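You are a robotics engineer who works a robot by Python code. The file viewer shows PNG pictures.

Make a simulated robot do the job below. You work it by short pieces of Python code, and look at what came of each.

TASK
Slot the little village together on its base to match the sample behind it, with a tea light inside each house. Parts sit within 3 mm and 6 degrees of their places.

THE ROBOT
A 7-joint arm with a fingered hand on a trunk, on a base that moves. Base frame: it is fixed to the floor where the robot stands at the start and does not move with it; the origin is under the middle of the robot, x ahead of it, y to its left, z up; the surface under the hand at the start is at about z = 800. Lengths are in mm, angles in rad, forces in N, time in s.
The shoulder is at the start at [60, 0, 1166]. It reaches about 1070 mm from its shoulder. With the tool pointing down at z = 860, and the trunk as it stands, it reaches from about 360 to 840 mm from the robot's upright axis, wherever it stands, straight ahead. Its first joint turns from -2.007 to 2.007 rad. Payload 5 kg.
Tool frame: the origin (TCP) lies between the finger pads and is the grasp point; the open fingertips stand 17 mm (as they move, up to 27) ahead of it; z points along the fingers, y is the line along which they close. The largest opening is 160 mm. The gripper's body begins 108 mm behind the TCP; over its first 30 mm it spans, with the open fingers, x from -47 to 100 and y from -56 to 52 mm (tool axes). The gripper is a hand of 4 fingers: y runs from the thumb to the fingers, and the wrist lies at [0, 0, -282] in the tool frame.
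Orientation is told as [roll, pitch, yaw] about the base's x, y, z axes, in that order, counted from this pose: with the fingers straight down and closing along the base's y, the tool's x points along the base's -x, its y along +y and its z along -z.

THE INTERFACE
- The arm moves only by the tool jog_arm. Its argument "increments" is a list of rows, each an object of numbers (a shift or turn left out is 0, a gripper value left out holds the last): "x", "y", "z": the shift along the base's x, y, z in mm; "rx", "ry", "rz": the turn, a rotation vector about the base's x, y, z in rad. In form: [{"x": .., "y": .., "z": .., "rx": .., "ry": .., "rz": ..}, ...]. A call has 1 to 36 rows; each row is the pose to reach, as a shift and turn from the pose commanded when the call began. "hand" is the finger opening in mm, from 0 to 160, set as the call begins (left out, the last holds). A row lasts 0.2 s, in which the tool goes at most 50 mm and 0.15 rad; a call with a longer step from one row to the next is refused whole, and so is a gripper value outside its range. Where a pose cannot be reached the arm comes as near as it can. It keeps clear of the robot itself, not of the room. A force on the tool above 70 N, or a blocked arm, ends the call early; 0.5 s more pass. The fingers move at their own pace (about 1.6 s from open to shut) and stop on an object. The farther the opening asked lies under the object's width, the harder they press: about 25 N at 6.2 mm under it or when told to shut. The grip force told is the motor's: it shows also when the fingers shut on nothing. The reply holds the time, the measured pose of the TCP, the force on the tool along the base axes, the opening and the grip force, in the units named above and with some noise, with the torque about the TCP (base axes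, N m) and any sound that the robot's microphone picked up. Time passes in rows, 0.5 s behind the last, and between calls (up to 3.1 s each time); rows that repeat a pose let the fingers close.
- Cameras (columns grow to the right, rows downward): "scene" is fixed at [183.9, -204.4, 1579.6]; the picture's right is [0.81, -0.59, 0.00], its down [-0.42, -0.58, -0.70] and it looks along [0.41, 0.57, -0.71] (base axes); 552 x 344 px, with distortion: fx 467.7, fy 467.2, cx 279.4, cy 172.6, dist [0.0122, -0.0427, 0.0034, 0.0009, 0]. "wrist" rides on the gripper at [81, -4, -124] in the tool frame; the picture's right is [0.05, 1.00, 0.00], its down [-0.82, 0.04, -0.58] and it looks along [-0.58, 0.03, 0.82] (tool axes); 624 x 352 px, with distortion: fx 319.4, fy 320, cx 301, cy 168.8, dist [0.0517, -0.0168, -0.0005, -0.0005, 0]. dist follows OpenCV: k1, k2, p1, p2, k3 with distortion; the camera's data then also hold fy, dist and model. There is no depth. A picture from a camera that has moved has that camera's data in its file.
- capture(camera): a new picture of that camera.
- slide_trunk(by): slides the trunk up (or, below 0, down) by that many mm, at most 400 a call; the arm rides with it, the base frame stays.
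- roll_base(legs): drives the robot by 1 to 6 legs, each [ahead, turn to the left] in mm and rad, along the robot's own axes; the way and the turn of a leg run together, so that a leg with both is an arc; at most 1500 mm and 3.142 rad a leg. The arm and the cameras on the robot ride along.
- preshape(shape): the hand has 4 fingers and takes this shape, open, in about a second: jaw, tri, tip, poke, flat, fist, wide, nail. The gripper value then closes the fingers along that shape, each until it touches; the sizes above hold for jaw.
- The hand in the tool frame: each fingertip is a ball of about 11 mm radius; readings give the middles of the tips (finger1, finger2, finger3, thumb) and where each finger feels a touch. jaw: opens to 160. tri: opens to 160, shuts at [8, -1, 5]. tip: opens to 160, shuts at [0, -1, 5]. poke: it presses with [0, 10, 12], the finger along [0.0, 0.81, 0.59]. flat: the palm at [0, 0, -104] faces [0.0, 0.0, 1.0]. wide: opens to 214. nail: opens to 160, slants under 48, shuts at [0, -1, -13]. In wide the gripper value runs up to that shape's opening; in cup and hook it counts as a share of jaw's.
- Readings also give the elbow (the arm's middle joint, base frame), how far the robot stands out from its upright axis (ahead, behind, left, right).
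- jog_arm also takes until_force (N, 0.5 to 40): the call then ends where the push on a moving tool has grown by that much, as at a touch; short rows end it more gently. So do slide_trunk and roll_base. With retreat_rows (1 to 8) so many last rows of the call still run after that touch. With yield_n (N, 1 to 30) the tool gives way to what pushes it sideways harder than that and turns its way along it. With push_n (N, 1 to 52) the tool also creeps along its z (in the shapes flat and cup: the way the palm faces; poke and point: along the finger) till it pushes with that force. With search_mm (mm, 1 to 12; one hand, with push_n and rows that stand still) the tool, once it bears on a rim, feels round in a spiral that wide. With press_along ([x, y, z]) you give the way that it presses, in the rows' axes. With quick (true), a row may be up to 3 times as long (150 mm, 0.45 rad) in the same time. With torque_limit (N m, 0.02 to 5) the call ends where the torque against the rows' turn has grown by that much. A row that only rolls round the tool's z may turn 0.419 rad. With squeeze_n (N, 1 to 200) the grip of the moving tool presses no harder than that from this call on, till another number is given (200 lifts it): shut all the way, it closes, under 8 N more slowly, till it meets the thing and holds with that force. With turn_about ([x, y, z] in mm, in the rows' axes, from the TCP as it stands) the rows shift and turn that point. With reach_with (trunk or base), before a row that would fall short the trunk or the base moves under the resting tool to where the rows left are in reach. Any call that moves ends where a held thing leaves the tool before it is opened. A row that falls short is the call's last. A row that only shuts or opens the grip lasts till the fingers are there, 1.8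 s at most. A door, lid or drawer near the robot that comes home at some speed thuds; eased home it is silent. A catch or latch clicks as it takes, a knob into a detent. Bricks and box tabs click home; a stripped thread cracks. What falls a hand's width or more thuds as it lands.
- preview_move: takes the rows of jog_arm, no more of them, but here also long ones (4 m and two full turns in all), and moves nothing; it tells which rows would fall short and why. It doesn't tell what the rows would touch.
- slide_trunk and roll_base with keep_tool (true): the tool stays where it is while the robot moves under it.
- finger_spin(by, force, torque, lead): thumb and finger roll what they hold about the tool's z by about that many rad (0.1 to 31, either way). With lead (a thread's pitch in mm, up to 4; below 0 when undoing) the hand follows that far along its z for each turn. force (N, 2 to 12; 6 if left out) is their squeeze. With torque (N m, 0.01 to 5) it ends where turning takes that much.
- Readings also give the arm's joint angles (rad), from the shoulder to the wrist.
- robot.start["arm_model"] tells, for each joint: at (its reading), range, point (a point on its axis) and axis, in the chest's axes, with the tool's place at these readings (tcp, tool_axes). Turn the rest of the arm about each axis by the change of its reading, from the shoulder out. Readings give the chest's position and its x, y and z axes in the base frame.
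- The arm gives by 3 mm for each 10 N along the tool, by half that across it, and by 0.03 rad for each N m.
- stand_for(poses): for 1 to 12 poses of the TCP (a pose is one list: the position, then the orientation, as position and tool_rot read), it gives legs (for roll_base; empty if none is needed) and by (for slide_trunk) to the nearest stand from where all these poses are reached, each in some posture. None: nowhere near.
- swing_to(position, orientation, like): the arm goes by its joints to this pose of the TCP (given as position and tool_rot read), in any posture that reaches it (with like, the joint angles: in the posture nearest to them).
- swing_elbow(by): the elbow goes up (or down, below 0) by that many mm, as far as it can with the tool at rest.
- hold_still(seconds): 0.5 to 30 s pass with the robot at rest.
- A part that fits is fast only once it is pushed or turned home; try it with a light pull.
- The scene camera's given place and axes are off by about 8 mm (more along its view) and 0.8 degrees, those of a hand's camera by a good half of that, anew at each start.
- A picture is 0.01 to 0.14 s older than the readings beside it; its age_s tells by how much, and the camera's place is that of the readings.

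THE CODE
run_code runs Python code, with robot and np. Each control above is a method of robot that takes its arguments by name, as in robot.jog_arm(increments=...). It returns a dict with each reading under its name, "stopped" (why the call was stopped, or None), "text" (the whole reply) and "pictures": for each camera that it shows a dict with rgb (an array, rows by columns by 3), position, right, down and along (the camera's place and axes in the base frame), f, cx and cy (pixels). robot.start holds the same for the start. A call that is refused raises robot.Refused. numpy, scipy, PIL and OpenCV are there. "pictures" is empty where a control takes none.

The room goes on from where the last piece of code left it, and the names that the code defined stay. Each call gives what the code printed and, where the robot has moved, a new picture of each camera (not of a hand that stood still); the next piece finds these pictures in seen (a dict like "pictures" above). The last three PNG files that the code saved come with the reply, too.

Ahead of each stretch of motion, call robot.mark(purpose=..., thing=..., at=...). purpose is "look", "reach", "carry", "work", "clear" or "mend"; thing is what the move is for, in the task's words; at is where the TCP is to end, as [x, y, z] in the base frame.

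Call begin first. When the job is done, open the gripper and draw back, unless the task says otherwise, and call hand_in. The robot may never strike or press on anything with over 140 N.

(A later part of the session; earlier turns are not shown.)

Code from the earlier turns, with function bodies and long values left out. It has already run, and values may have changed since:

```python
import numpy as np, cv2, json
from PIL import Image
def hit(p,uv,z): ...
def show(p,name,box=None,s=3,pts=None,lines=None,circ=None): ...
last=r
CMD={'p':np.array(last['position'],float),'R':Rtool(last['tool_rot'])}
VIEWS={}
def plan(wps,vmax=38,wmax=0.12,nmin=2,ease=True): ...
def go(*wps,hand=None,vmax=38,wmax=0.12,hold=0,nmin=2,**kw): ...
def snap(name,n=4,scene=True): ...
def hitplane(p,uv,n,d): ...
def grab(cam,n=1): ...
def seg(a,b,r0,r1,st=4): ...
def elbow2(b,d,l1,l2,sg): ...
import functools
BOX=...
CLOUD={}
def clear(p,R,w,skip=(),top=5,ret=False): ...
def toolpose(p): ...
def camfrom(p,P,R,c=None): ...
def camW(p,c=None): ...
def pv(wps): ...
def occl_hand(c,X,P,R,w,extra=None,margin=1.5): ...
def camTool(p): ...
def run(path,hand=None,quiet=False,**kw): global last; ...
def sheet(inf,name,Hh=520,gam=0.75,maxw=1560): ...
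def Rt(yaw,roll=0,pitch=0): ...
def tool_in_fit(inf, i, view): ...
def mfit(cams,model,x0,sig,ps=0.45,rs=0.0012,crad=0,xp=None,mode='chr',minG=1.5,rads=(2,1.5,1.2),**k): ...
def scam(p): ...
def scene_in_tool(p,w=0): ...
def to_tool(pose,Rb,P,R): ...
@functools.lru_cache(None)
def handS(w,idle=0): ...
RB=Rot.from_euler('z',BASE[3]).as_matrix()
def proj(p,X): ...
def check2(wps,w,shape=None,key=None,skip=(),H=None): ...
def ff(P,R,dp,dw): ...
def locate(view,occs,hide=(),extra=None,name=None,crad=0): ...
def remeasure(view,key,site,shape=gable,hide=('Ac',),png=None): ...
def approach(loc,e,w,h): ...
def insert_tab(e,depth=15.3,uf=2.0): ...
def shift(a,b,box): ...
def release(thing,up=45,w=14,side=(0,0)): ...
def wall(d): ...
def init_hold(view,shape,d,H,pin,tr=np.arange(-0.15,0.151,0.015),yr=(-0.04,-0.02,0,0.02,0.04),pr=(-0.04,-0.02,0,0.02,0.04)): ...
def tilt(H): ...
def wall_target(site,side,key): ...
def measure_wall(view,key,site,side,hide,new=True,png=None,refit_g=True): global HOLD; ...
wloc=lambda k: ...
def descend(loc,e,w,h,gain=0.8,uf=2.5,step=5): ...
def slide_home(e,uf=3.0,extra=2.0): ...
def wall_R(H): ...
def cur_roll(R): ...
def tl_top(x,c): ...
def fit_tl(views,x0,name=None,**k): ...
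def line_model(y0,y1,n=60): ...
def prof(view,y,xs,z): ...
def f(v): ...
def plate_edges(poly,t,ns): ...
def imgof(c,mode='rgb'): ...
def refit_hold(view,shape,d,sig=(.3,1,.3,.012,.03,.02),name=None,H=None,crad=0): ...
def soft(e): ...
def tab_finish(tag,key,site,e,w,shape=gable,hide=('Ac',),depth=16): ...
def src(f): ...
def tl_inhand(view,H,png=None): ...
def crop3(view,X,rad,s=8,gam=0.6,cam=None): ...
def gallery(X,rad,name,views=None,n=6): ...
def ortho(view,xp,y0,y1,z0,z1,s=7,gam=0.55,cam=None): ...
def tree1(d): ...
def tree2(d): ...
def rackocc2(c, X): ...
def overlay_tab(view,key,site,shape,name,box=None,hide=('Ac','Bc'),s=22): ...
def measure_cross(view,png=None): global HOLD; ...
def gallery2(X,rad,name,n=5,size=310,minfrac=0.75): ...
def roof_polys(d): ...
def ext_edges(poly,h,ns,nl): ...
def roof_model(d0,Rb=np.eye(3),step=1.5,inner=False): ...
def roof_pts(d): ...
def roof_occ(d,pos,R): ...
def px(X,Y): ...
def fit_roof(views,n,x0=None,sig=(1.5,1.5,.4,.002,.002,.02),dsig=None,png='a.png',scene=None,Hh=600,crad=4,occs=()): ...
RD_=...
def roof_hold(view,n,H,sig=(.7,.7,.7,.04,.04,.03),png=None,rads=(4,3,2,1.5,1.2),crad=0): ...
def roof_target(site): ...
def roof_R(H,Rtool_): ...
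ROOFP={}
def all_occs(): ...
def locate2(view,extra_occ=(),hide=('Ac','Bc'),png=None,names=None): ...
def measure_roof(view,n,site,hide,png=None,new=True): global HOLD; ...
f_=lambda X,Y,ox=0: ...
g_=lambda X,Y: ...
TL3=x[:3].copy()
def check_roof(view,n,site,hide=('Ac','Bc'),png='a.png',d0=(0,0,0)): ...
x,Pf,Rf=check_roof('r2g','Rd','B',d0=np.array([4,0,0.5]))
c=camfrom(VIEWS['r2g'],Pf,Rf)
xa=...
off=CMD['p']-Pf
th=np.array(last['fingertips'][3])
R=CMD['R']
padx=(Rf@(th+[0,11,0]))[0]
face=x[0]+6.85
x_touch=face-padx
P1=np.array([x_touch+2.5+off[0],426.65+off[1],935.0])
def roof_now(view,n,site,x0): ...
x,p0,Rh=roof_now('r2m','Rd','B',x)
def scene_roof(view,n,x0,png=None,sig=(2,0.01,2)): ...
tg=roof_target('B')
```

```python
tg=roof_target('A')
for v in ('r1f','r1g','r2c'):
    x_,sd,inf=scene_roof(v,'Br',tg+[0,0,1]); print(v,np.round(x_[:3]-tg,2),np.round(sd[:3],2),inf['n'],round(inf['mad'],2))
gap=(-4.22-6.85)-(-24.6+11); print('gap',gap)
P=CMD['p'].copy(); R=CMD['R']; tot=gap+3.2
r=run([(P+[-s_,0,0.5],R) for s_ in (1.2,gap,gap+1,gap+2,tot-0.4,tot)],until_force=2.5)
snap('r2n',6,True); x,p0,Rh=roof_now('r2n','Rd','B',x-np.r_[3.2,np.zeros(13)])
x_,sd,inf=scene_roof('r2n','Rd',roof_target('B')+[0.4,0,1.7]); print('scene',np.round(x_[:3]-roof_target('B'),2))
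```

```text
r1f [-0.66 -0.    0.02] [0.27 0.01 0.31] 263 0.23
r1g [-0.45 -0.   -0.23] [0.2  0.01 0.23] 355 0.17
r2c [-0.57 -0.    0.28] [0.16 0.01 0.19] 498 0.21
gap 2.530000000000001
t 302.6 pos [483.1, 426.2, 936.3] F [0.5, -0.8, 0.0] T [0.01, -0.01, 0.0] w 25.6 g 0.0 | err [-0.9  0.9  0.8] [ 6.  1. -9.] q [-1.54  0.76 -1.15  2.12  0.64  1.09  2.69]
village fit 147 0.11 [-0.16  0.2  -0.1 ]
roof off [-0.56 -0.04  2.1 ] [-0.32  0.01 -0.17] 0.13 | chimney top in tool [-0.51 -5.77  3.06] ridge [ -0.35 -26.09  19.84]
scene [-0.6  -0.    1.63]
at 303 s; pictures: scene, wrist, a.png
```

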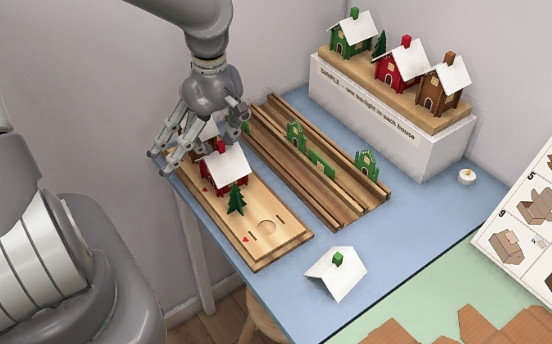

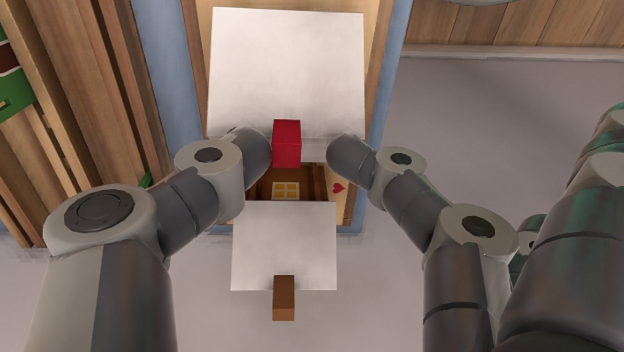

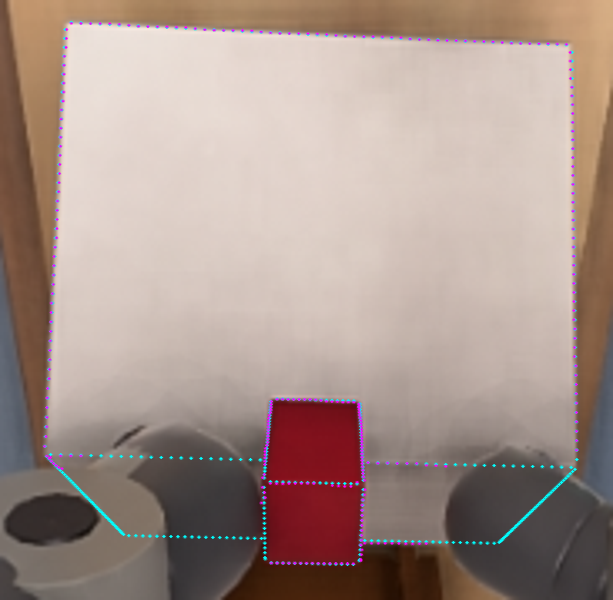

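```python
P=CMD['p'].copy(); R=CMD['R']
robot.mark(purpose='clear',thing='roof with the red chimney',at=(P+[8,-5,45]).tolist())
r=run([(P+[2,0,0.6],R),(P+[4,0,4],R),(P+[5,0,14],R),(P+[6,-2,30],R),(P+[8,-5,41],R),(P+[8,-5,45],R)])
snap('r2o',6,True); x,Pf,Rf=check_roof('r2o','Rd','B',d0=np.array([0,0,1.0]),png=None)
sc=grab('scene',8); S=scam(sc); S['ps']=1.0; S['rs']=0.001
# the sample's roofs
out={}; ims=[]
for n,uv,zc in [('Br',(450.5,54),956+104.3+21.4),('Rd',(407,37),956+87.5+21.4),('Gr',(355,9),956+85.3+21.4)]:
    X=hit(S,[uv],zc)[0]-[0,0,21.4]; c=dict(S); c['ps']=0.01; c['rs']=1e-5
    xs,sd,inf=mfit([c],roof_model(RD_[n]),np.r_[X,0,0,0,RD_[n]],np.r_[4,4,.01,.002,.002,.02,np.zeros(8)],mode='rgb',minG=2,rads=(3,2,1.5,1.2),crad=5)
    print(n,np.round(xs[:6],2),inf['n'],round(inf['mad'],2)); sheet(inf,'tmp.jpg',400,gam=1); ims.append(np.array(Image.open('tmp.jpg'))[:395]); out[n]=xs
Image.fromarray(np.hstack(ims)).save('a.png')
print('spacing',out['Rd'][:3]-out['Br'][:3],out['Gr'][:3]-out['Rd'][:3],'expected y',537.02-426.65,426.65-266.51)
```

```text
t 304.2 pos [491.3, 420.0, 980.6] F [-0.6, 0.2, -0.8] T [0.02, -0.05, -0.01] w 25.6 g 0.0 | err [-0.7 -0.3  0.1] [ 6.  4. -5.] q [-1.58  0.7  -1.24  2.09  0.51  1.18  2.71]
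village fit 75 0.11 [ 0.26  0.09 -0.07]
roof off its place [-0.22 -0.46  2.68] deg [ 0.04  0.18 -0.03] 445 0.16
Br [ 906.52  238.48 1060.3     0.     -0.      0.  ] 425 0.12
Rd [ 907.59  349.16 1043.5     0.     -0.     -0.01] 480 0.2
Gr [ 904.71  506.48 1041.3     0.     -0.     -0.  ] 536 0.23
spacing [  1.07 110.68 -16.8 ] [ -2.88 157.32  -2.2 ] expected y 110.37 160.14
at 304 s; pictures: scene, wrist, a.png
```

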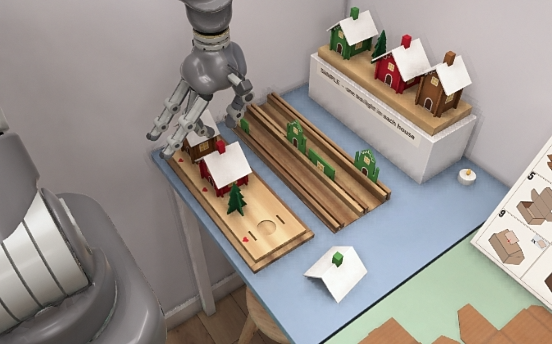

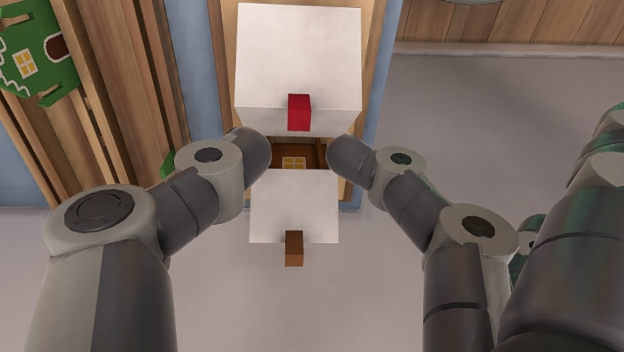

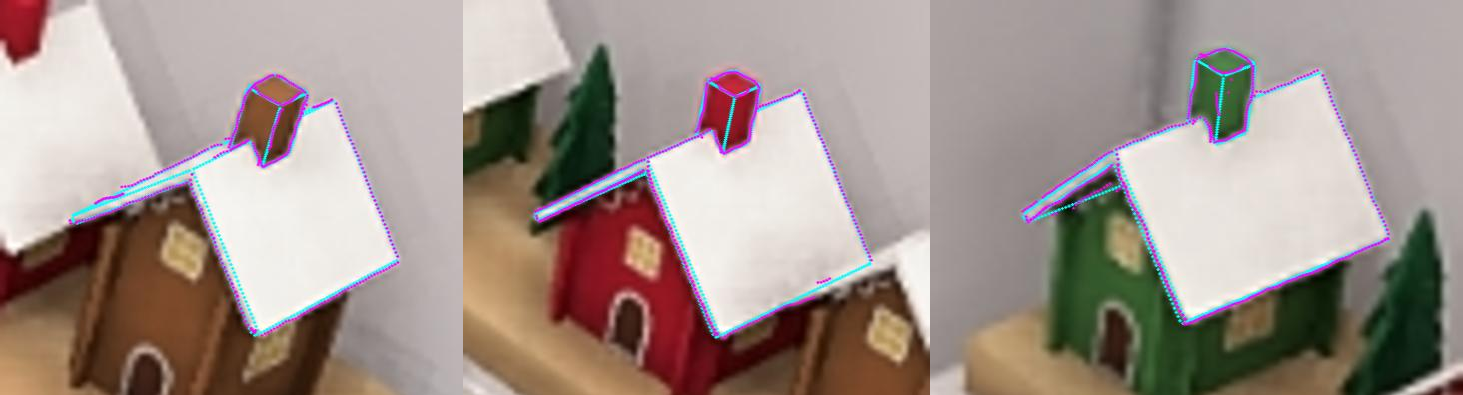

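```python
st=robot.start; print({k:st[k] for k in st if k in ('width','position','tool_rot','fingertips')})
print([(k,VIEWS[k]['rd']['width'] if VIEWS[k].get('rd') else None) for k in ('w0','w1','v1','v2','v3')])
ims=[show(st['pictures']['wrist'],None,None,1.25),show(VIEWS['w1'],None,None,1.25),show(VIEWS['v1'],None,None,1.25),show(VIEWS['g4c'],None,None,1.25)]
Image.fromarray(np.vstack([np.hstack(ims[:2]),np.hstack(ims[2:])])).save('a.png')
show(st['pictures']['scene'],'b.png',(330,80,552,300),5)
```

```text
{'position': [541.4, -62.7, 1131.2], 'tool_rot': [0.001, 0.0, 0.001], 'width': 160.2, 'fingertips': [[29.9, 89.7, 6.8], [-0.2, 90.8, 6.4], [-30.1, 90.3, 6.7], [0.3, -92.1, 5.1]]}
[('w0', 160.2), ('w1', 160.2), ('v1', 59.5), ('v2', 56.3), ('v3', 49.4)]
at 304 s; pictures: a.png, b.png
```

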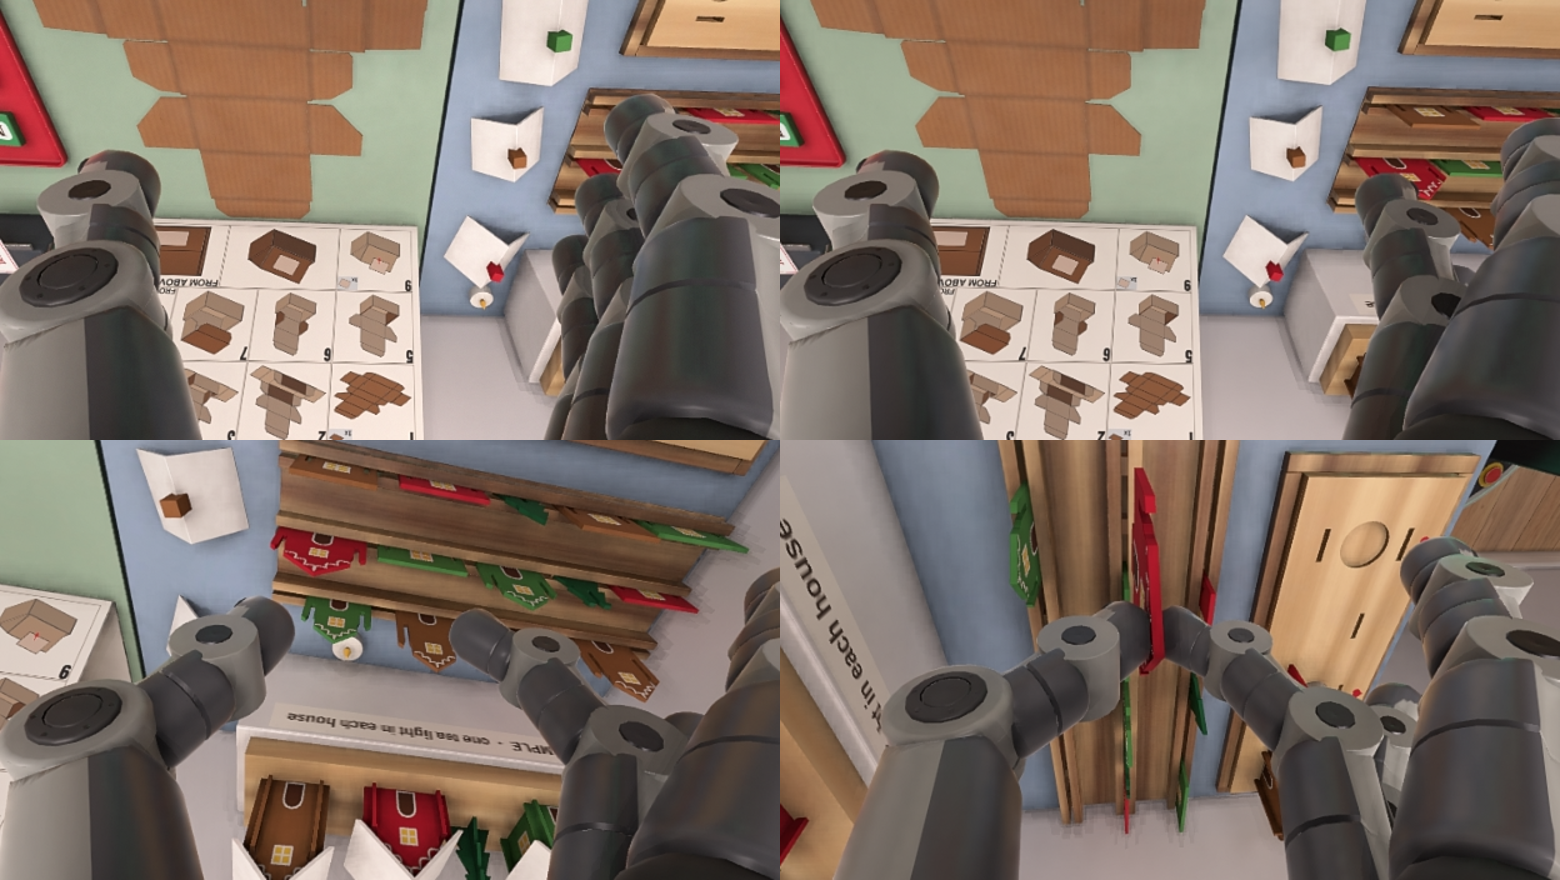

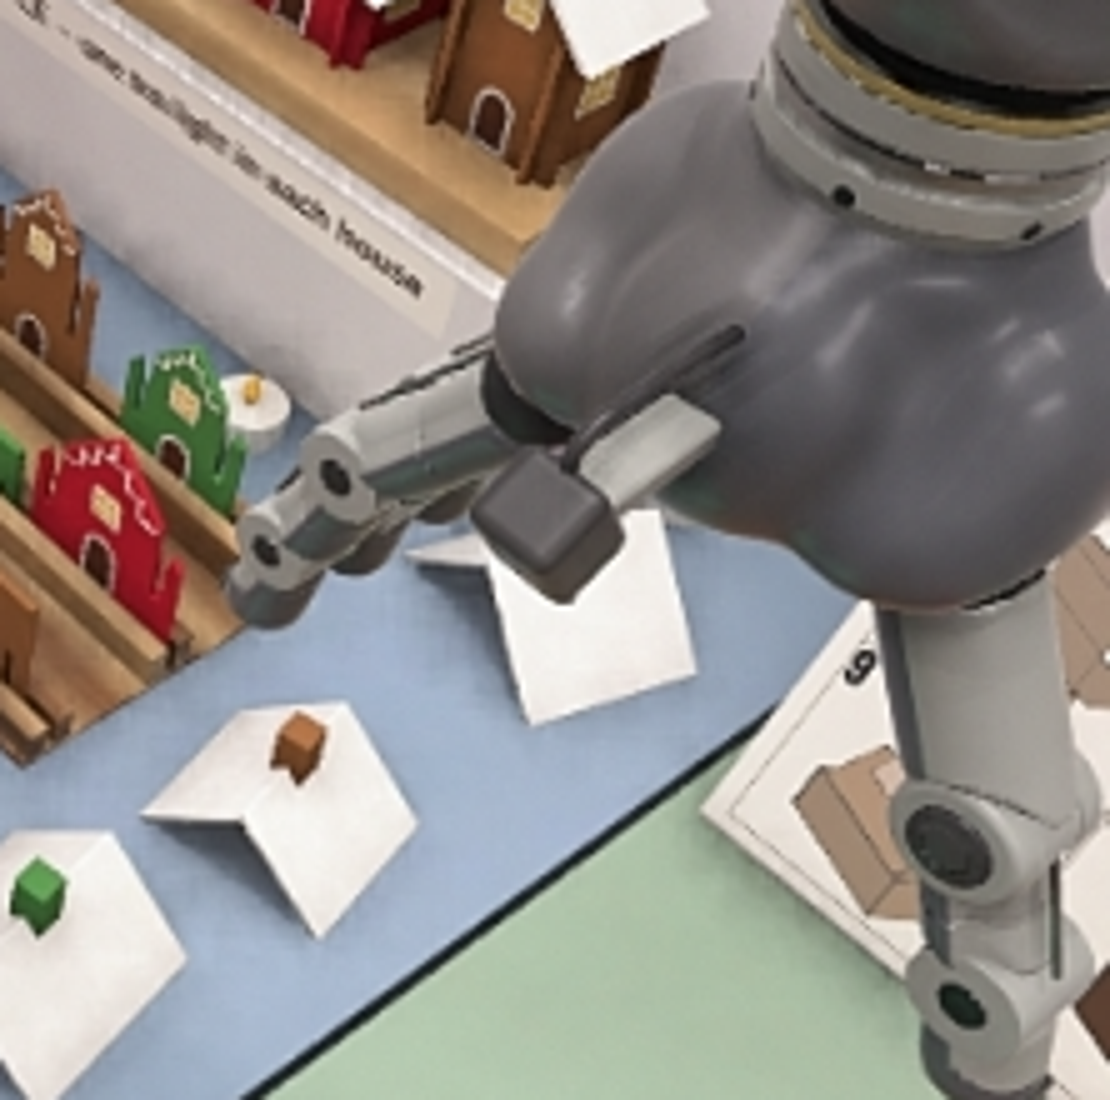

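```python
ct=camTool(VIEWS['w1'])
def disc_centre(p,guess,rad):
    g=p['rgbf'].mean(2) if 'rgbf' in p else p['rgb'].mean(2); x0,y0=map(int,guess); sub=g[y0-rad:y0+rad,max(0,x0-rad):x0+rad]; th=(sub.min()+np.percentile(sub,85))/2
    n,lab,stt,cen=cv2.connectedComponentsWithStats((sub<th).astype(np.uint8)); k=lab[rad,x0-max(0,x0-rad)]
    if k==0: k=1+np.argmin(np.linalg.norm(cen[1:]-[x0-max(0,x0-rad),rad],axis=1))
    return cen[k]+[max(0,x0-rad),y0-rad],stt[k]
for v,kn,di in [('g4c',(132,205),(237,156)),('r2g',(99,209),(209,154)),('t2h',(72,215),(185,155)),('v1',(54,220),(170,156)),('w1',(54,222),(70,151))]:
    a,sa=disc_centre(VIEWS[v],di,20)
    print(v,VIEWS[v]['rd']['width'],'tip',VIEWS[v]['rd'].get('fingertips',st['fingertips'])[3],'distal',np.round(hitplane(ct,[a],[1,0,0],14.5)[0],1),sa[2:4],'knuckle',np.round(hitplane(ct,[kn],[1,0,0],17)[0],1))
for w_ in (0,26,46,60,100,130,160):
    t=np.array([-w_/2-12,3.8]);d=t+[-8.5,-24];m=elbow2(np.array([-36,-103.]),d,56,41,-1); print(w_,d,np.round(m,1))
```

```text
g4c 0.4 tip [0.0, -10.3, 2.6] distal [ 14.5 -23.6 -21. ] [28 15] knuckle [ 17.  -49.2 -52.6]
r2g 25.6 tip [-0.4, -24.6, 3.8] distal [ 14.5 -34.9 -20.9] [28 16] knuckle [ 17.  -57.4 -54.6]
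t2h 45.9 tip [-0.6, -34.9, 3.8] distal [ 14.5 -43.3 -22. ] [29 16] knuckle [ 17.  -63.2 -57.3]
v1 59.5 tip [-0.4, -42.1, 4.2] distal [ 14.5 -48.4 -22.1] [30 15] knuckle [ 17.  -66.7 -59.3]
w1 160.2 tip [0.2, -93.1, 3.5] distal [ 14.5 -84.5 -22.6] [33 15] knuckle [ 17.  -66.2 -60. ]
0 [-20.5 -20.2] [-49.9 -48.8]
26 [-33.5 -20.2] [-59.3 -52.1]
46 [-43.5 -20.2] [-65.  -55.1]
60 [-50.5 -20.2] [-68.2 -57.2]
100 [-70.5 -20.2] [-73.2 -61.1]
130 [-85.5 -20.2] [-68.9 -57.7]
160 [-100.5  -20.2] [-70.6 -59. ]
at 304 s; pictures: none, as the robot has not moved
```

```python
_handS=handS
@functools.lru_cache(None)
def handS(w,idle=0):
    S0,L0=_handS(w,idle); k=~np.isin(L0,['tipT','thumb'])
    t=np.array([-w/2-12,3.8]); a=np.radians(np.interp(-t[0],[10.3,24.6,34.9,42.1,93.1],[-29.4,-22.6,-18,-13.5,18.2])); u=np.array([-np.sin(a),np.cos(a)]); o=np.array([-u[1],u[0]])
    d=t-27.2*u; b=np.array([-42,-100.]); m=elbow2(b,d,48,41,-1); nl=t+10.3*u+6.8*o
    parts=[(seg([0,*t],[0,*d],11.8,13),'tipT'),(np.array([[x_,*nl,3.2] for x_ in (-5.5,0,5.5)]),'tipT'),(seg([0,*d],[0,*m],14,15.5),'thumb'),(seg([0,*m],[0,*b],17,16),'thumb')]
    return np.vstack([S0[k]]+[p_[0] for p_ in parts]),np.r_[L0[k],np.concatenate([[l]*len(p_) for p_,l in parts])]
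for w_ in (0,26,46,60,80,100,110,120,160):
    S_,L_=handS(w_); k=np.isin(L_,['tipT','thumb']); print(w_,'extent',round((S_[k,3]-S_[k,1]).max(),1),'depth',round((S_[k,3]+S_[k,2]).max(),1))
CLOUD['tl3']=CLOUD['tlA']-CLOUD['tlA'].mean(0)*[1,1,0]+[TL3[0],TL3[1],-20]; BOX['wallB'][0][0]=995.5
for ro in (0,-1.5,-3):
    R=Rt(-270,ro,1); P=np.array([901,TL3[1],820]); print(ro,clear(P,R,116,top=6)); print('   ',clear(P+[10,0,0],R,40,skip=('tl3',),top=4))
R=Rt(-270,-1.5,1); PG=np.array([901,TL3[1],820.])
wps=[((560,330,995),Rt(-270,0)),((760,150,965),R),(PG+[-45,-3,85],R),(PG+[-12,0,45],R)]
check2(wps,116); pv(wps+[(PG,R),(PG+[12,0,0],R)])
```

```text
0 extent 66.9 depth 19.3
26 extent 75.8 depth 19.1
46 extent 81.2 depth 18.9
60 extent 84.1 depth 18.6
80 extent 87.5 depth 18.1
100 extent 89.7 depth 17.4
110 extent 90.4 depth 17.1
120 extent 90.8 depth 16.7
160 extent 104.8 depth 15.6
0 [(3.1, 'table', 'tipT'), (3.8, 'wallB', 'thumb'), (5.3, 'tl3', 'tipT'), (6.1, 'ped', 'body'), (13.1, 'placard', 'cam'), (13.9, 'smpbase', 'body')]
    [(0.9, 'table', 'tipT'), (4.8, 'wallB', 'thumb'), (6.1, 'ped', 'body'), (13.1, 'placard', 'cam')]
-1.5 [(1.4, 'table', 'tipF'), (5.4, 'tl3', 'tipT'), (5.5, 'wallB', 'thumb'), (5.7, 'ped', 'body'), (13.1, 'placard', 'cam'), (13.9, 'smpbase', 'body')]
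    [(1.9, 'table', 'tipT'), (5.7, 'ped', 'body'), (6.3, 'wallB', 'thumb'), (13.1, 'placard', 'cam')]
-3 [(-0.3, 'table', 'tipF'), (5.2, 'ped', 'body'), (5.7, 'tl3', 'tipT'), (7.2, 'wallB', 'thumb'), (13.1, 'placard', 'cam'), (13.9, 'smpbase', 'body')]
    [(1.6, 'table', 'tipF'), (5.2, 'ped', 'body'), (7.9, 'wallB', 'thumb'), (13.1, 'placard', 'cam')]
clear: [('ped', (13.7, 'idleC', [889, 129, 865])), ('placard', (13.7, 'cam', [889, 129, 865])), ('wallB', (17.5, 'thumb', [889, 129, 865])), ('smp', (19.9, 'body', [889, 129, 865])), ('smpbase', (20.3, 'idleC', [889, 129, 865]))]
would fall short: row 6 (row 6: the arm is stretched; short by 4.0 mm and 0.0 rad; the last pose is in reach with the trunk moved by -50.0 mm; with reach_with the robot looks for a place from which the rows are in reach)
fingertips at the last pose, as now bent (base frame): [[787.0, 100.0, 832.0], [889.0, 130.0, 814.0], [790.0, 160.0, 830.0], [937.0, 130.0, 817.0]]
at 304 s; pictures: scene, wrist
```

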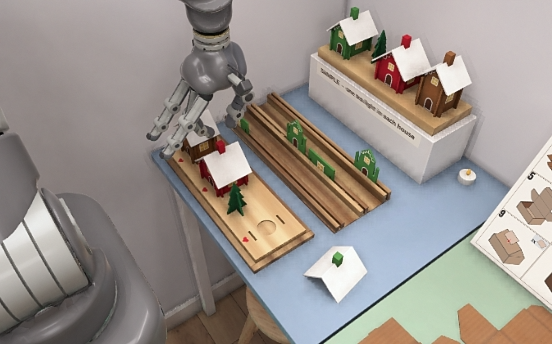

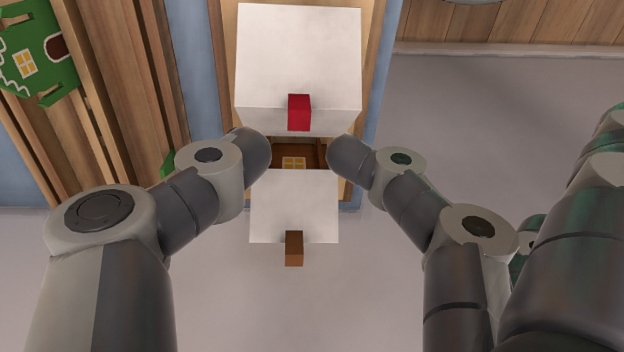

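```python
RT3=Rt(-270,-1.8,2); PG=np.array([901,TL3[1],820.]); print(clear(PG,RT3,116,top=6))
wps=[((560,330,995),Rt(-270,0)),((760,150,965),RT3),(PG+[-50,-2,85],RT3),(PG+[-14,0,45],RT3)]
m=check2(wps,116); pv(wps+[(PG,RT3)])
if m>8:
    robot.mark(purpose='reach',thing='tea light',at=PG.tolist())
    r=go(*wps,hand=116,vmax=34); print(r['fingertips'],r['elbow'])
    snap('t3h',6,True)
    x,inf=fit_tl(['t3h'],TL3,name='a.png')
    c=camW(VIEWS['t3h']); P,R=toolpose(VIEWS['t3h']); S_,L_=handS(116); k=np.isin(L_,['tipT','thumb']); X=S_[k,:3]@R.T+P
    show(c,'b.png',None,2.5,lines=[proj(c,[[995.5,y,800] for y in (40,80,140,178)]),proj(c,[[x_,178.5,800] for x_ in (840.5,900,983)])],circ=[(proj(c,[q])[0],r_*c['f']/((q-c['position'])@c['along'])) for q,r_ in zip(X[::3],S_[k,3][::3]) if (q-c['position'])@c['along']>60])
```

```text
[(1.1, 'table', 'tipF'), (5.5, 'tl3', 'tipT'), (5.8, 'wallB', 'thumb'), (7.7, 'ped', 'body'), (10.8, 'placard', 'cam'), (16.3, 'smpbase', 'body')]
clear: [('placard', (12.1, 'cam', [887, 129, 865])), ('ped', (16.0, 'idleC', [887, 129, 865])), ('wallB', (19.8, 'thumb', [887, 129, 865])), ('smp', (22.3, 'body', [887, 129, 865])), ('smpbase', (22.4, 'idleC', [887, 129, 865]))]
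every row is in reach
fingertips at the last pose, as now bent (base frame): [[775.0, 100.0, 831.0], [877.0, 130.0, 814.0], [778.0, 160.0, 830.0], [926.0, 130.0, 818.0]]
t 308.5 pos [887.4, 130.3, 865.5] F [-0.1, -0.7, -0.1] T [0.04, 0.01, 0.01] w 115.6 g 0.2 | err [0.4 0.8 0.5] [ 2.  5. -7.] q [-0.21  1.37 -0.88  0.7   0.49  1.55  2.35]
[[30.2, 124.6, -15.3], [0.3, 68.1, 7.4], [-30.3, 121.2, -12.1], [0.7, -71.0, 5.7]] [504.5, 218.2, 1224.1]
tl [936.34 129.02 817.    17.92  16.03] [0.54 0.61 0.73] 127 0.1
at 308 s; pictures: scene, wrist, a.png, b.png
```

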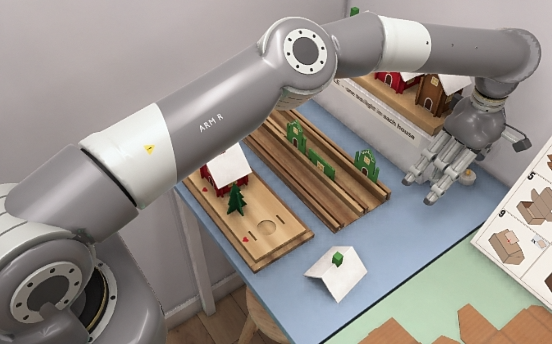

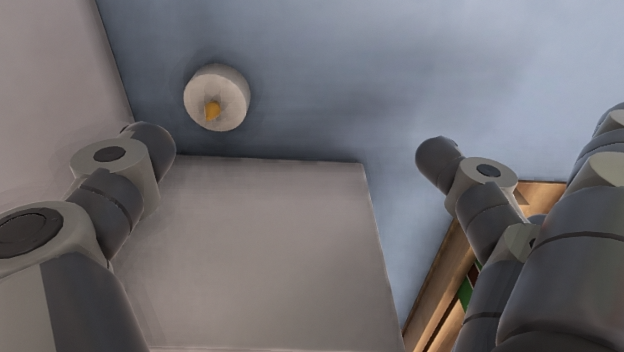

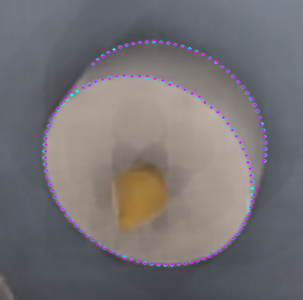

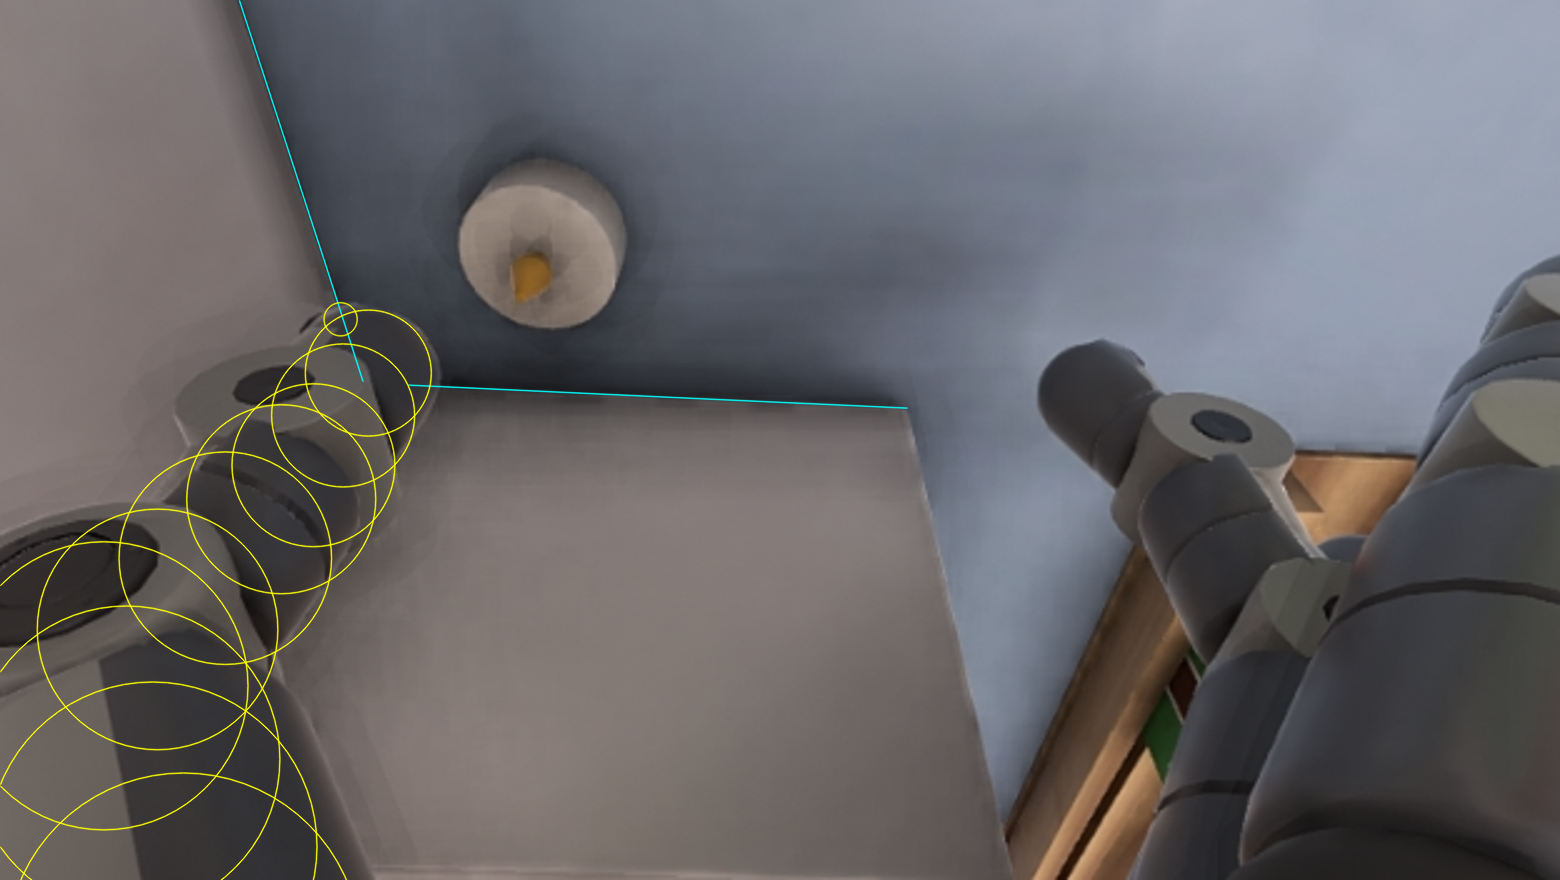

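```python
print('knuckle',np.round(hitplane(ct,[(24,232)],[1,0,0],17)[0],1),'distal',np.round(hitplane(ct,[(109.5,154)],[1,0,0],14.5)[0],1))
S_,L_=handS(116); print(np.round(S_[L_=='thumb'][[0,9,10,11,12]],1))
show(VIEWS['t3h'],'a.png',(0,170,120,300),7); show(VIEWS['t3h']['scene'],'b.png',(400,70,552,230),7)
```

```text
knuckle [ 17.  -71.3 -63.8] distal [ 14.5 -69.9 -23. ]
[[  0.  -68.2 -23.3  14. ]
 [  0.  -73.2 -59.9  15.4]
 [  0.  -73.7 -64.   15.5]
 [  0.  -73.7 -64.   17. ]
 [  0.  -71.1 -67.   16.9]]
at 308 s; pictures: a.png, b.png
```

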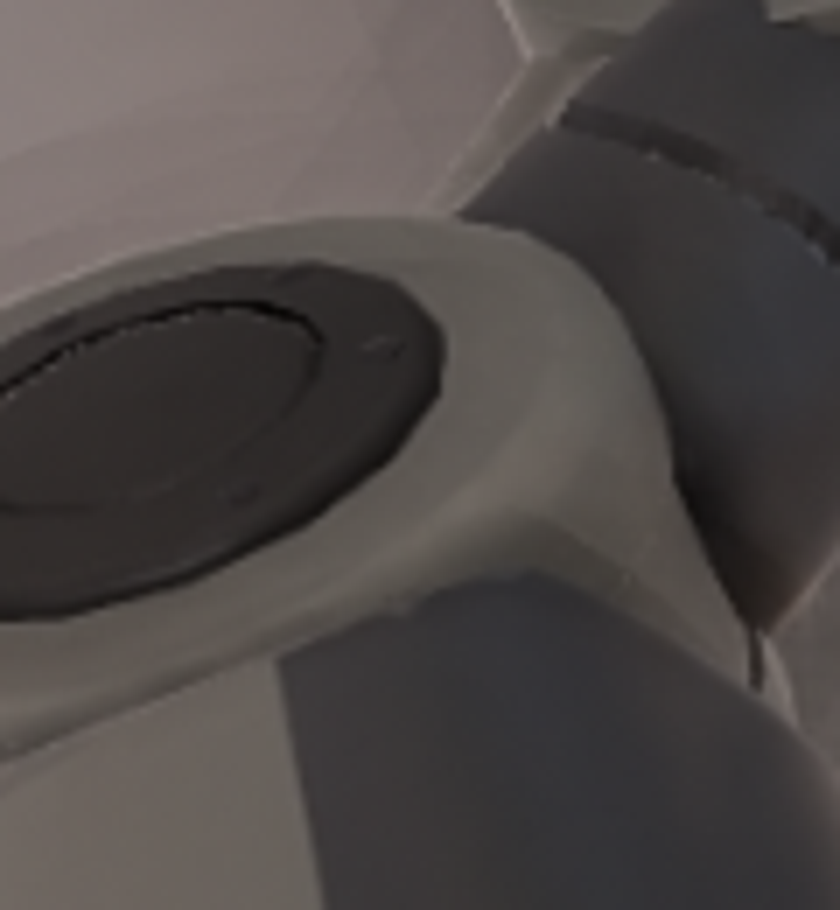

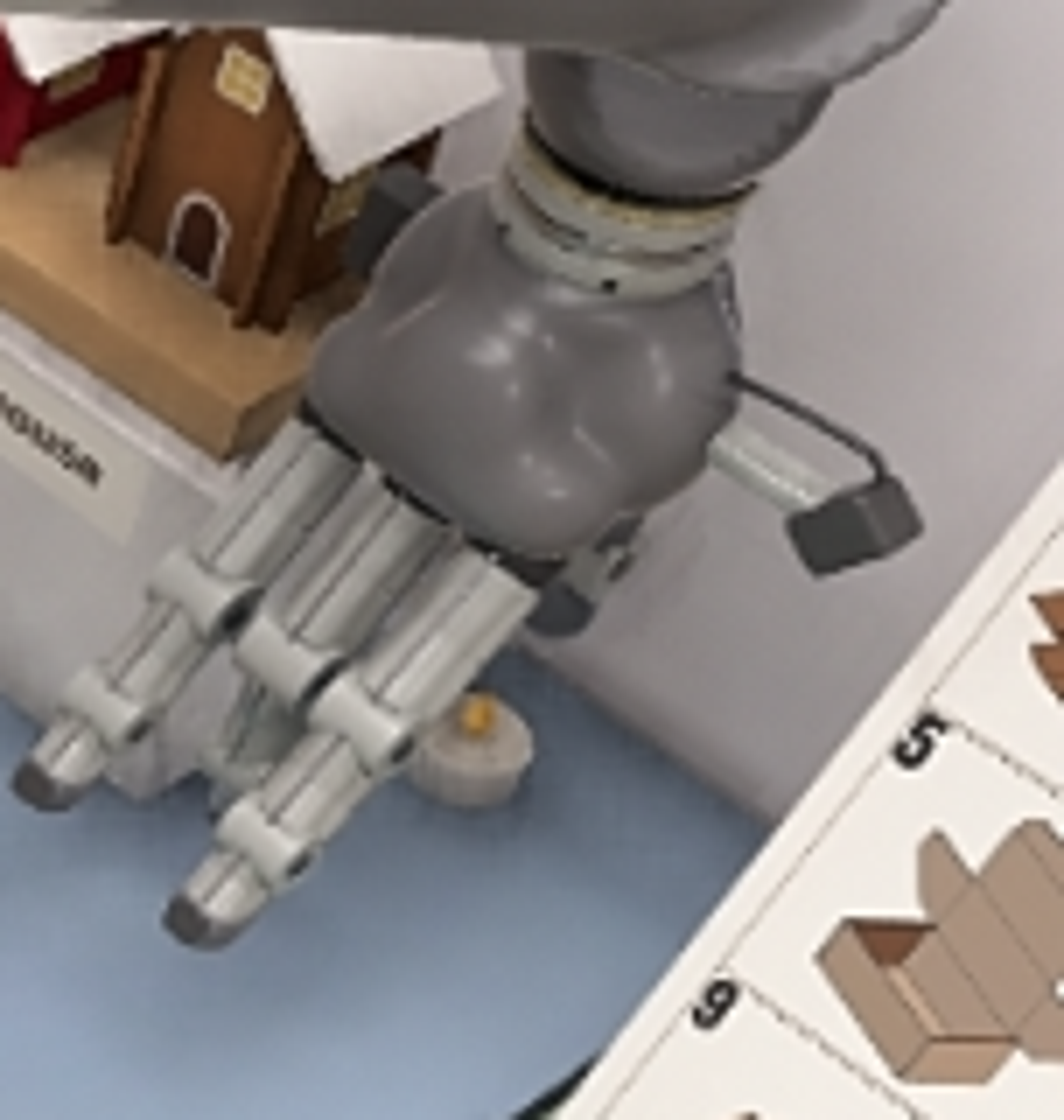

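```python
ims=[]; vs=['w4g','r1g','e2h','t3h','e2c','r1h']
for v in vs:
    c=scene_in_tool(VIEWS[v]); u=proj(c,[[-55,0,-165]])[0]; box=(int(u[0])-35,int(u[1])-35,int(u[0])+35,int(u[1])+35)
    L=[proj(c,[[x_,0,z_] for x_ in (-40,-90)]) for z_ in (-140,-165,-190)]+[proj(c,[[x_,0,z_] for z_ in (-140,-190)]) for x_ in (-50,-70,-90)]
    im=show(VIEWS[v]['scene'],None,box,7,lines=L); cv2.putText(im,v+str(box),(3,15),0,0.5,(255,255,0),1); ims.append(im)
Image.fromarray(np.vstack([np.hstack(ims[:3]),np.hstack(ims[3:])])).save('a.png')
```

```text
at 308 s; pictures: a.png
```

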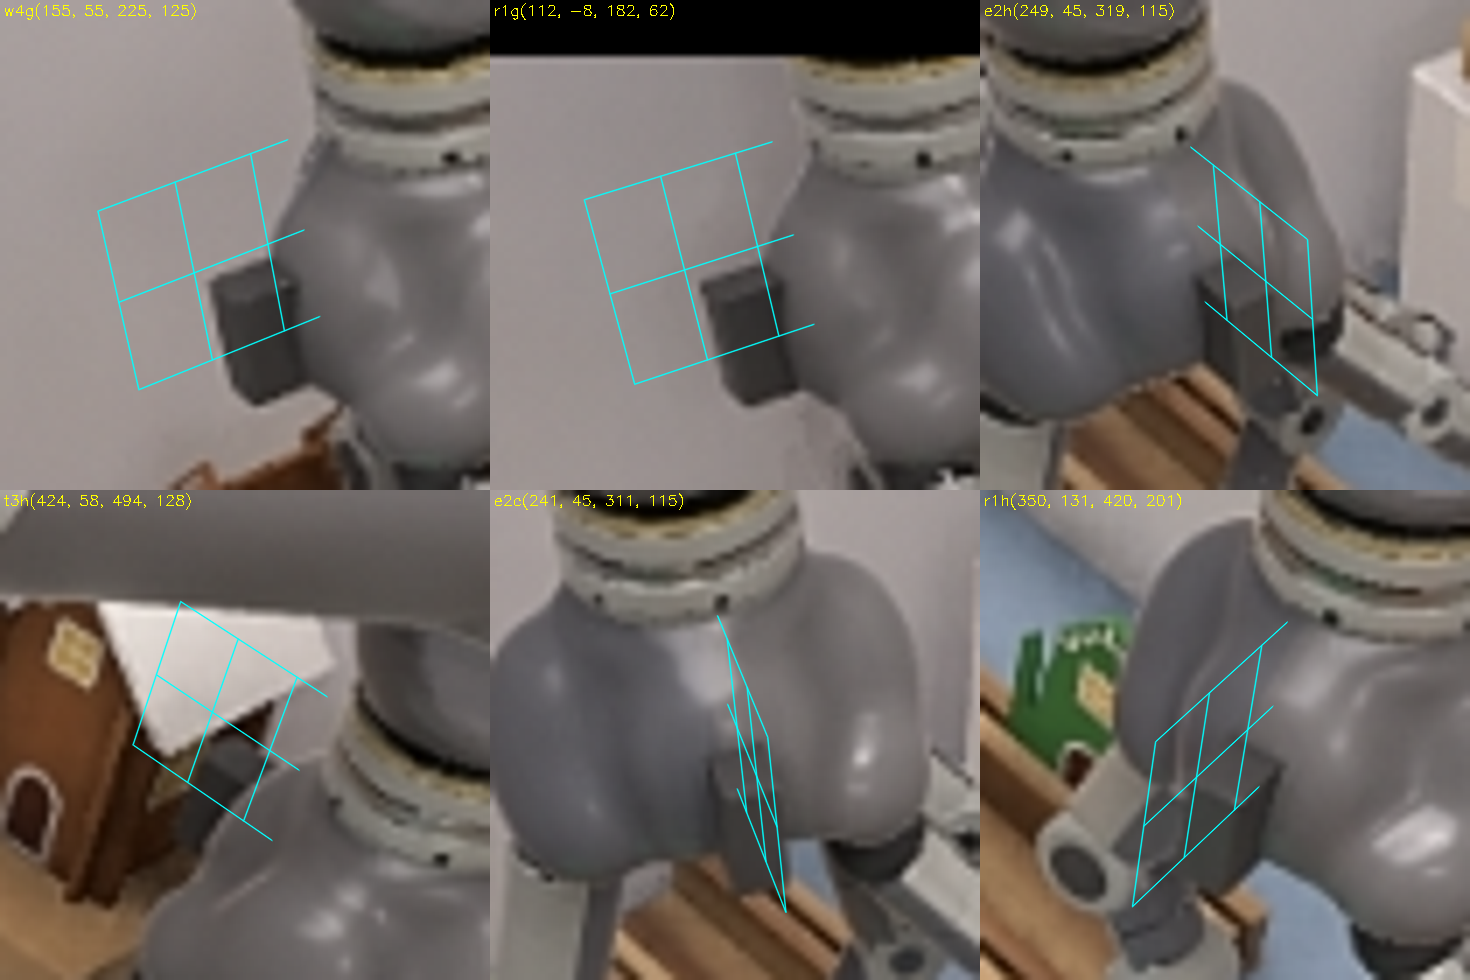

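```python
ims=[]
for v,box in [('r2h',(130,270,370,352)),('r2c',(0,240,240,352))]:
    c=camW(VIEWS[v]); L=[proj(c,[[840.5,178.5,929],[983,178.5,929]]),proj(c,[[849,190,929],[975,190,929]]),proj(c,[[849,190,956],[975,190,956]]),proj(c,[[849,190,929],[849,190,956]])]
    ims.append(show(c,None,box,6,lines=L))
Image.fromarray(np.vstack(ims)).save('a.png')
_handS2=handS
@functools.lru_cache(None)
def handS(w,idle=0):
    S0,L0=_handS2(w,idle); B=np.array([[-60,y,z,5.5] for y in (-4,4) for z in (-131,-143,-155)])
    return np.vstack([S0,B]),np.r_[L0,['body']*len(B)]
for pit in (2,3,4,5): print(pit,clear(np.array([901,129,820.5]),Rt(-270,-1.8,pit),116,top=7))
```

```text
2 [(0.1, 'smpbase', 'body'), (1.6, 'table', 'tipF'), (5.5, 'tl3', 'tipT'), (5.8, 'wallB', 'thumb'), (6.4, 'smp', 'body'), (8.3, 'ped', 'body'), (10.4, 'placard', 'cam')]
3 [(1.6, 'table', 'tipF'), (2.4, 'smpbase', 'body'), (5.5, 'tl3', 'tipT'), (5.8, 'wallB', 'thumb'), (8.1, 'placard', 'cam'), (8.5, 'smp', 'body'), (10.4, 'ped', 'body')]
4 [(1.6, 'table', 'tipF'), (4.8, 'smpbase', 'body'), (5.5, 'tl3', 'tipT'), (5.8, 'placard', 'cam'), (5.8, 'wallB', 'thumb'), (10.8, 'smp', 'body'), (12.3, 'ped', 'idleC')]
5 [(1.6, 'table', 'tipF'), (3.6, 'placard', 'cam'), (5.5, 'tl3', 'tipT'), (5.8, 'wallB', 'thumb'), (7.1, 'smpbase', 'body'), (13.1, 'smp', 'body'), (13.6, 'ped', 'idleC')]
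at 308 s; pictures: a.png
```

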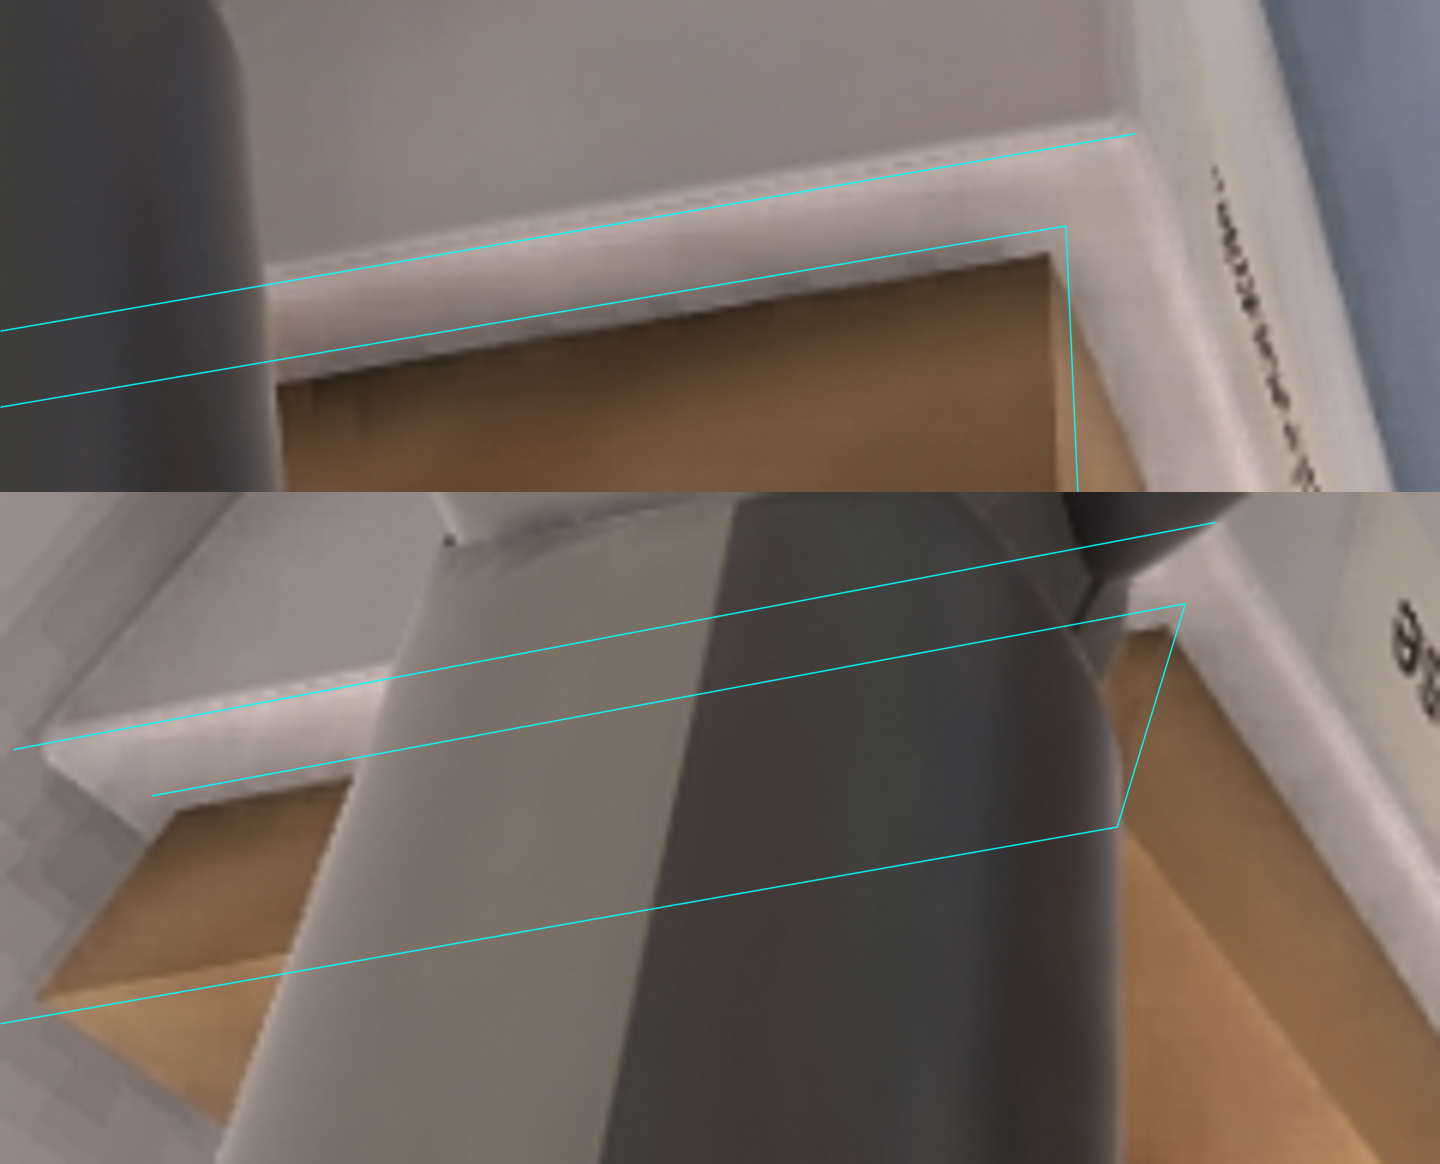

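```python
BOX['smpbase']=([850,192.5,929],[973,565,953]); TL3=x[:3].copy()
RT3=Rt(-270,-0.8,3); P0=np.array([899,TL3[1]-0.3,820.4]); print(clear(P0,RT3,116,top=7))
PG,RG=ff(P0,RT3,(-0.2,-0.7,0.2),(2,3,-7))
path=[(PG+[-8,0,39],RG),(PG+[-3.5,0,31],RG),(PG+[-1,0,23],RG),(PG+[0,0,15.5],RG),(PG+[0,0,9.5],RG),(PG+[0,0,5],RG),(PG+[0,0,2],RG),(PG+[0,0,0.6],RG),(PG,RG)]
pv(path[2:])
r=run(path,until_force=1.8); print(r['fingertips'])
def tl_now(view,x0):
    snap(view,6,False); x,inf=fit_tl([view],x0,name='a.png'); Pf,Rf=tool_in_fit(inf,0,view); q=Rf.T@(x[:3]-Pf); print('top centre in tool',np.round(q,2)); return x,q,Pf,Rf
x,q,Pf,Rf=tl_now('t3a',TL3)
```

```text
[(2.7, 'table', 'tipF'), (3.4, 'tl3', 'tipT'), (5.3, 'smpbase', 'body'), (6.7, 'wallB', 'thumb'), (7.8, 'placard', 'cam'), (8.8, 'smp', 'body'), (10.8, 'ped', 'body')]
every row is in reach
fingertips at the last pose, as now bent (base frame): [[773.0, 97.0, 833.0], [830.0, 129.0, 813.0], [776.0, 158.0, 833.0], [969.0, 129.0, 818.0]]
t 310.9 pos [898.8, 128.6, 820.7] F [0.3, 0.0, 0.4] T [-0.01, 0.0, 0.03] w 115.6 g 0.1 | err [0.  0.6 0.1] [  5.  -4. -10.] q [-0.11  1.5  -0.87  0.47  0.49  1.59  2.41]
[[30.2, 124.6, -15.3], [0.3, 68.1, 7.4], [-30.3, 121.2, -12.1], [0.7, -71.0, 5.7]]
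tl [936.19 129.01 817.02  17.92  16.07] [0.51 0.63 0.64] 126 0.14
top centre in tool [ -0.08 -37.35   4.36]
at 311 s; pictures: scene, wrist, a.png
```

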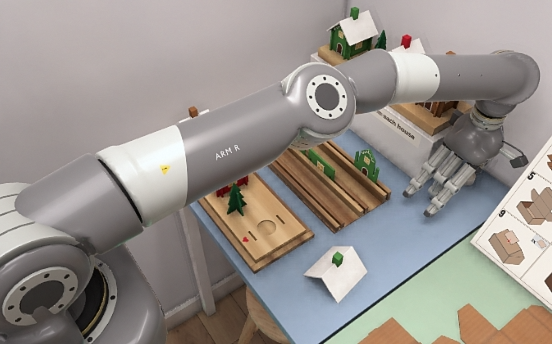

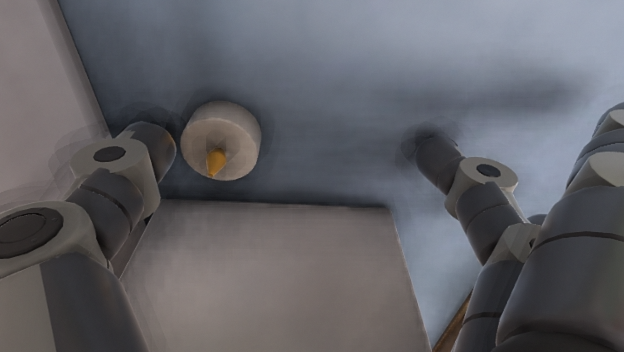

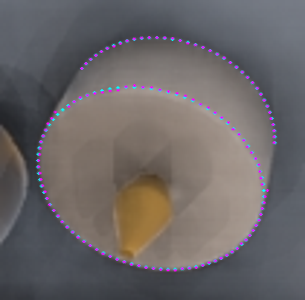

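```python
r=go((CMD['p'],None),hand=66,squeeze_n=5,nmin=3); print(r['fingertips'])
x,q,Pf,Rf=tl_now('t3b',np.array([Pf[0]+34-18,x[1],817]))
```

```text
t 313.1 pos [899.0, 128.7, 820.5] F [-0.5, -0.1, 0.6] T [0.01, -0.05, 0.01] w 65.3 g 0.1 | err [ 0.2  0.7 -0.1] [  5.  -4. -10.] q [-0.11  1.5  -0.87  0.47  0.49  1.59  2.41]
   > mean force: [0.0, -0.08, 0.2]
[[30.6, 124.0, -13.3], [0.2, 42.9, 6.9], [-30.4, 124.9, -15.0], [-0.1, -45.9, 3.6]]
tl [915.04 128.68 817.08  17.93  15.91] [0.49 0.63 0.64] 115 0.1
top centre in tool [  0.37 -16.04   3.72]
at 313 s; pictures: scene, wrist, a.png
```

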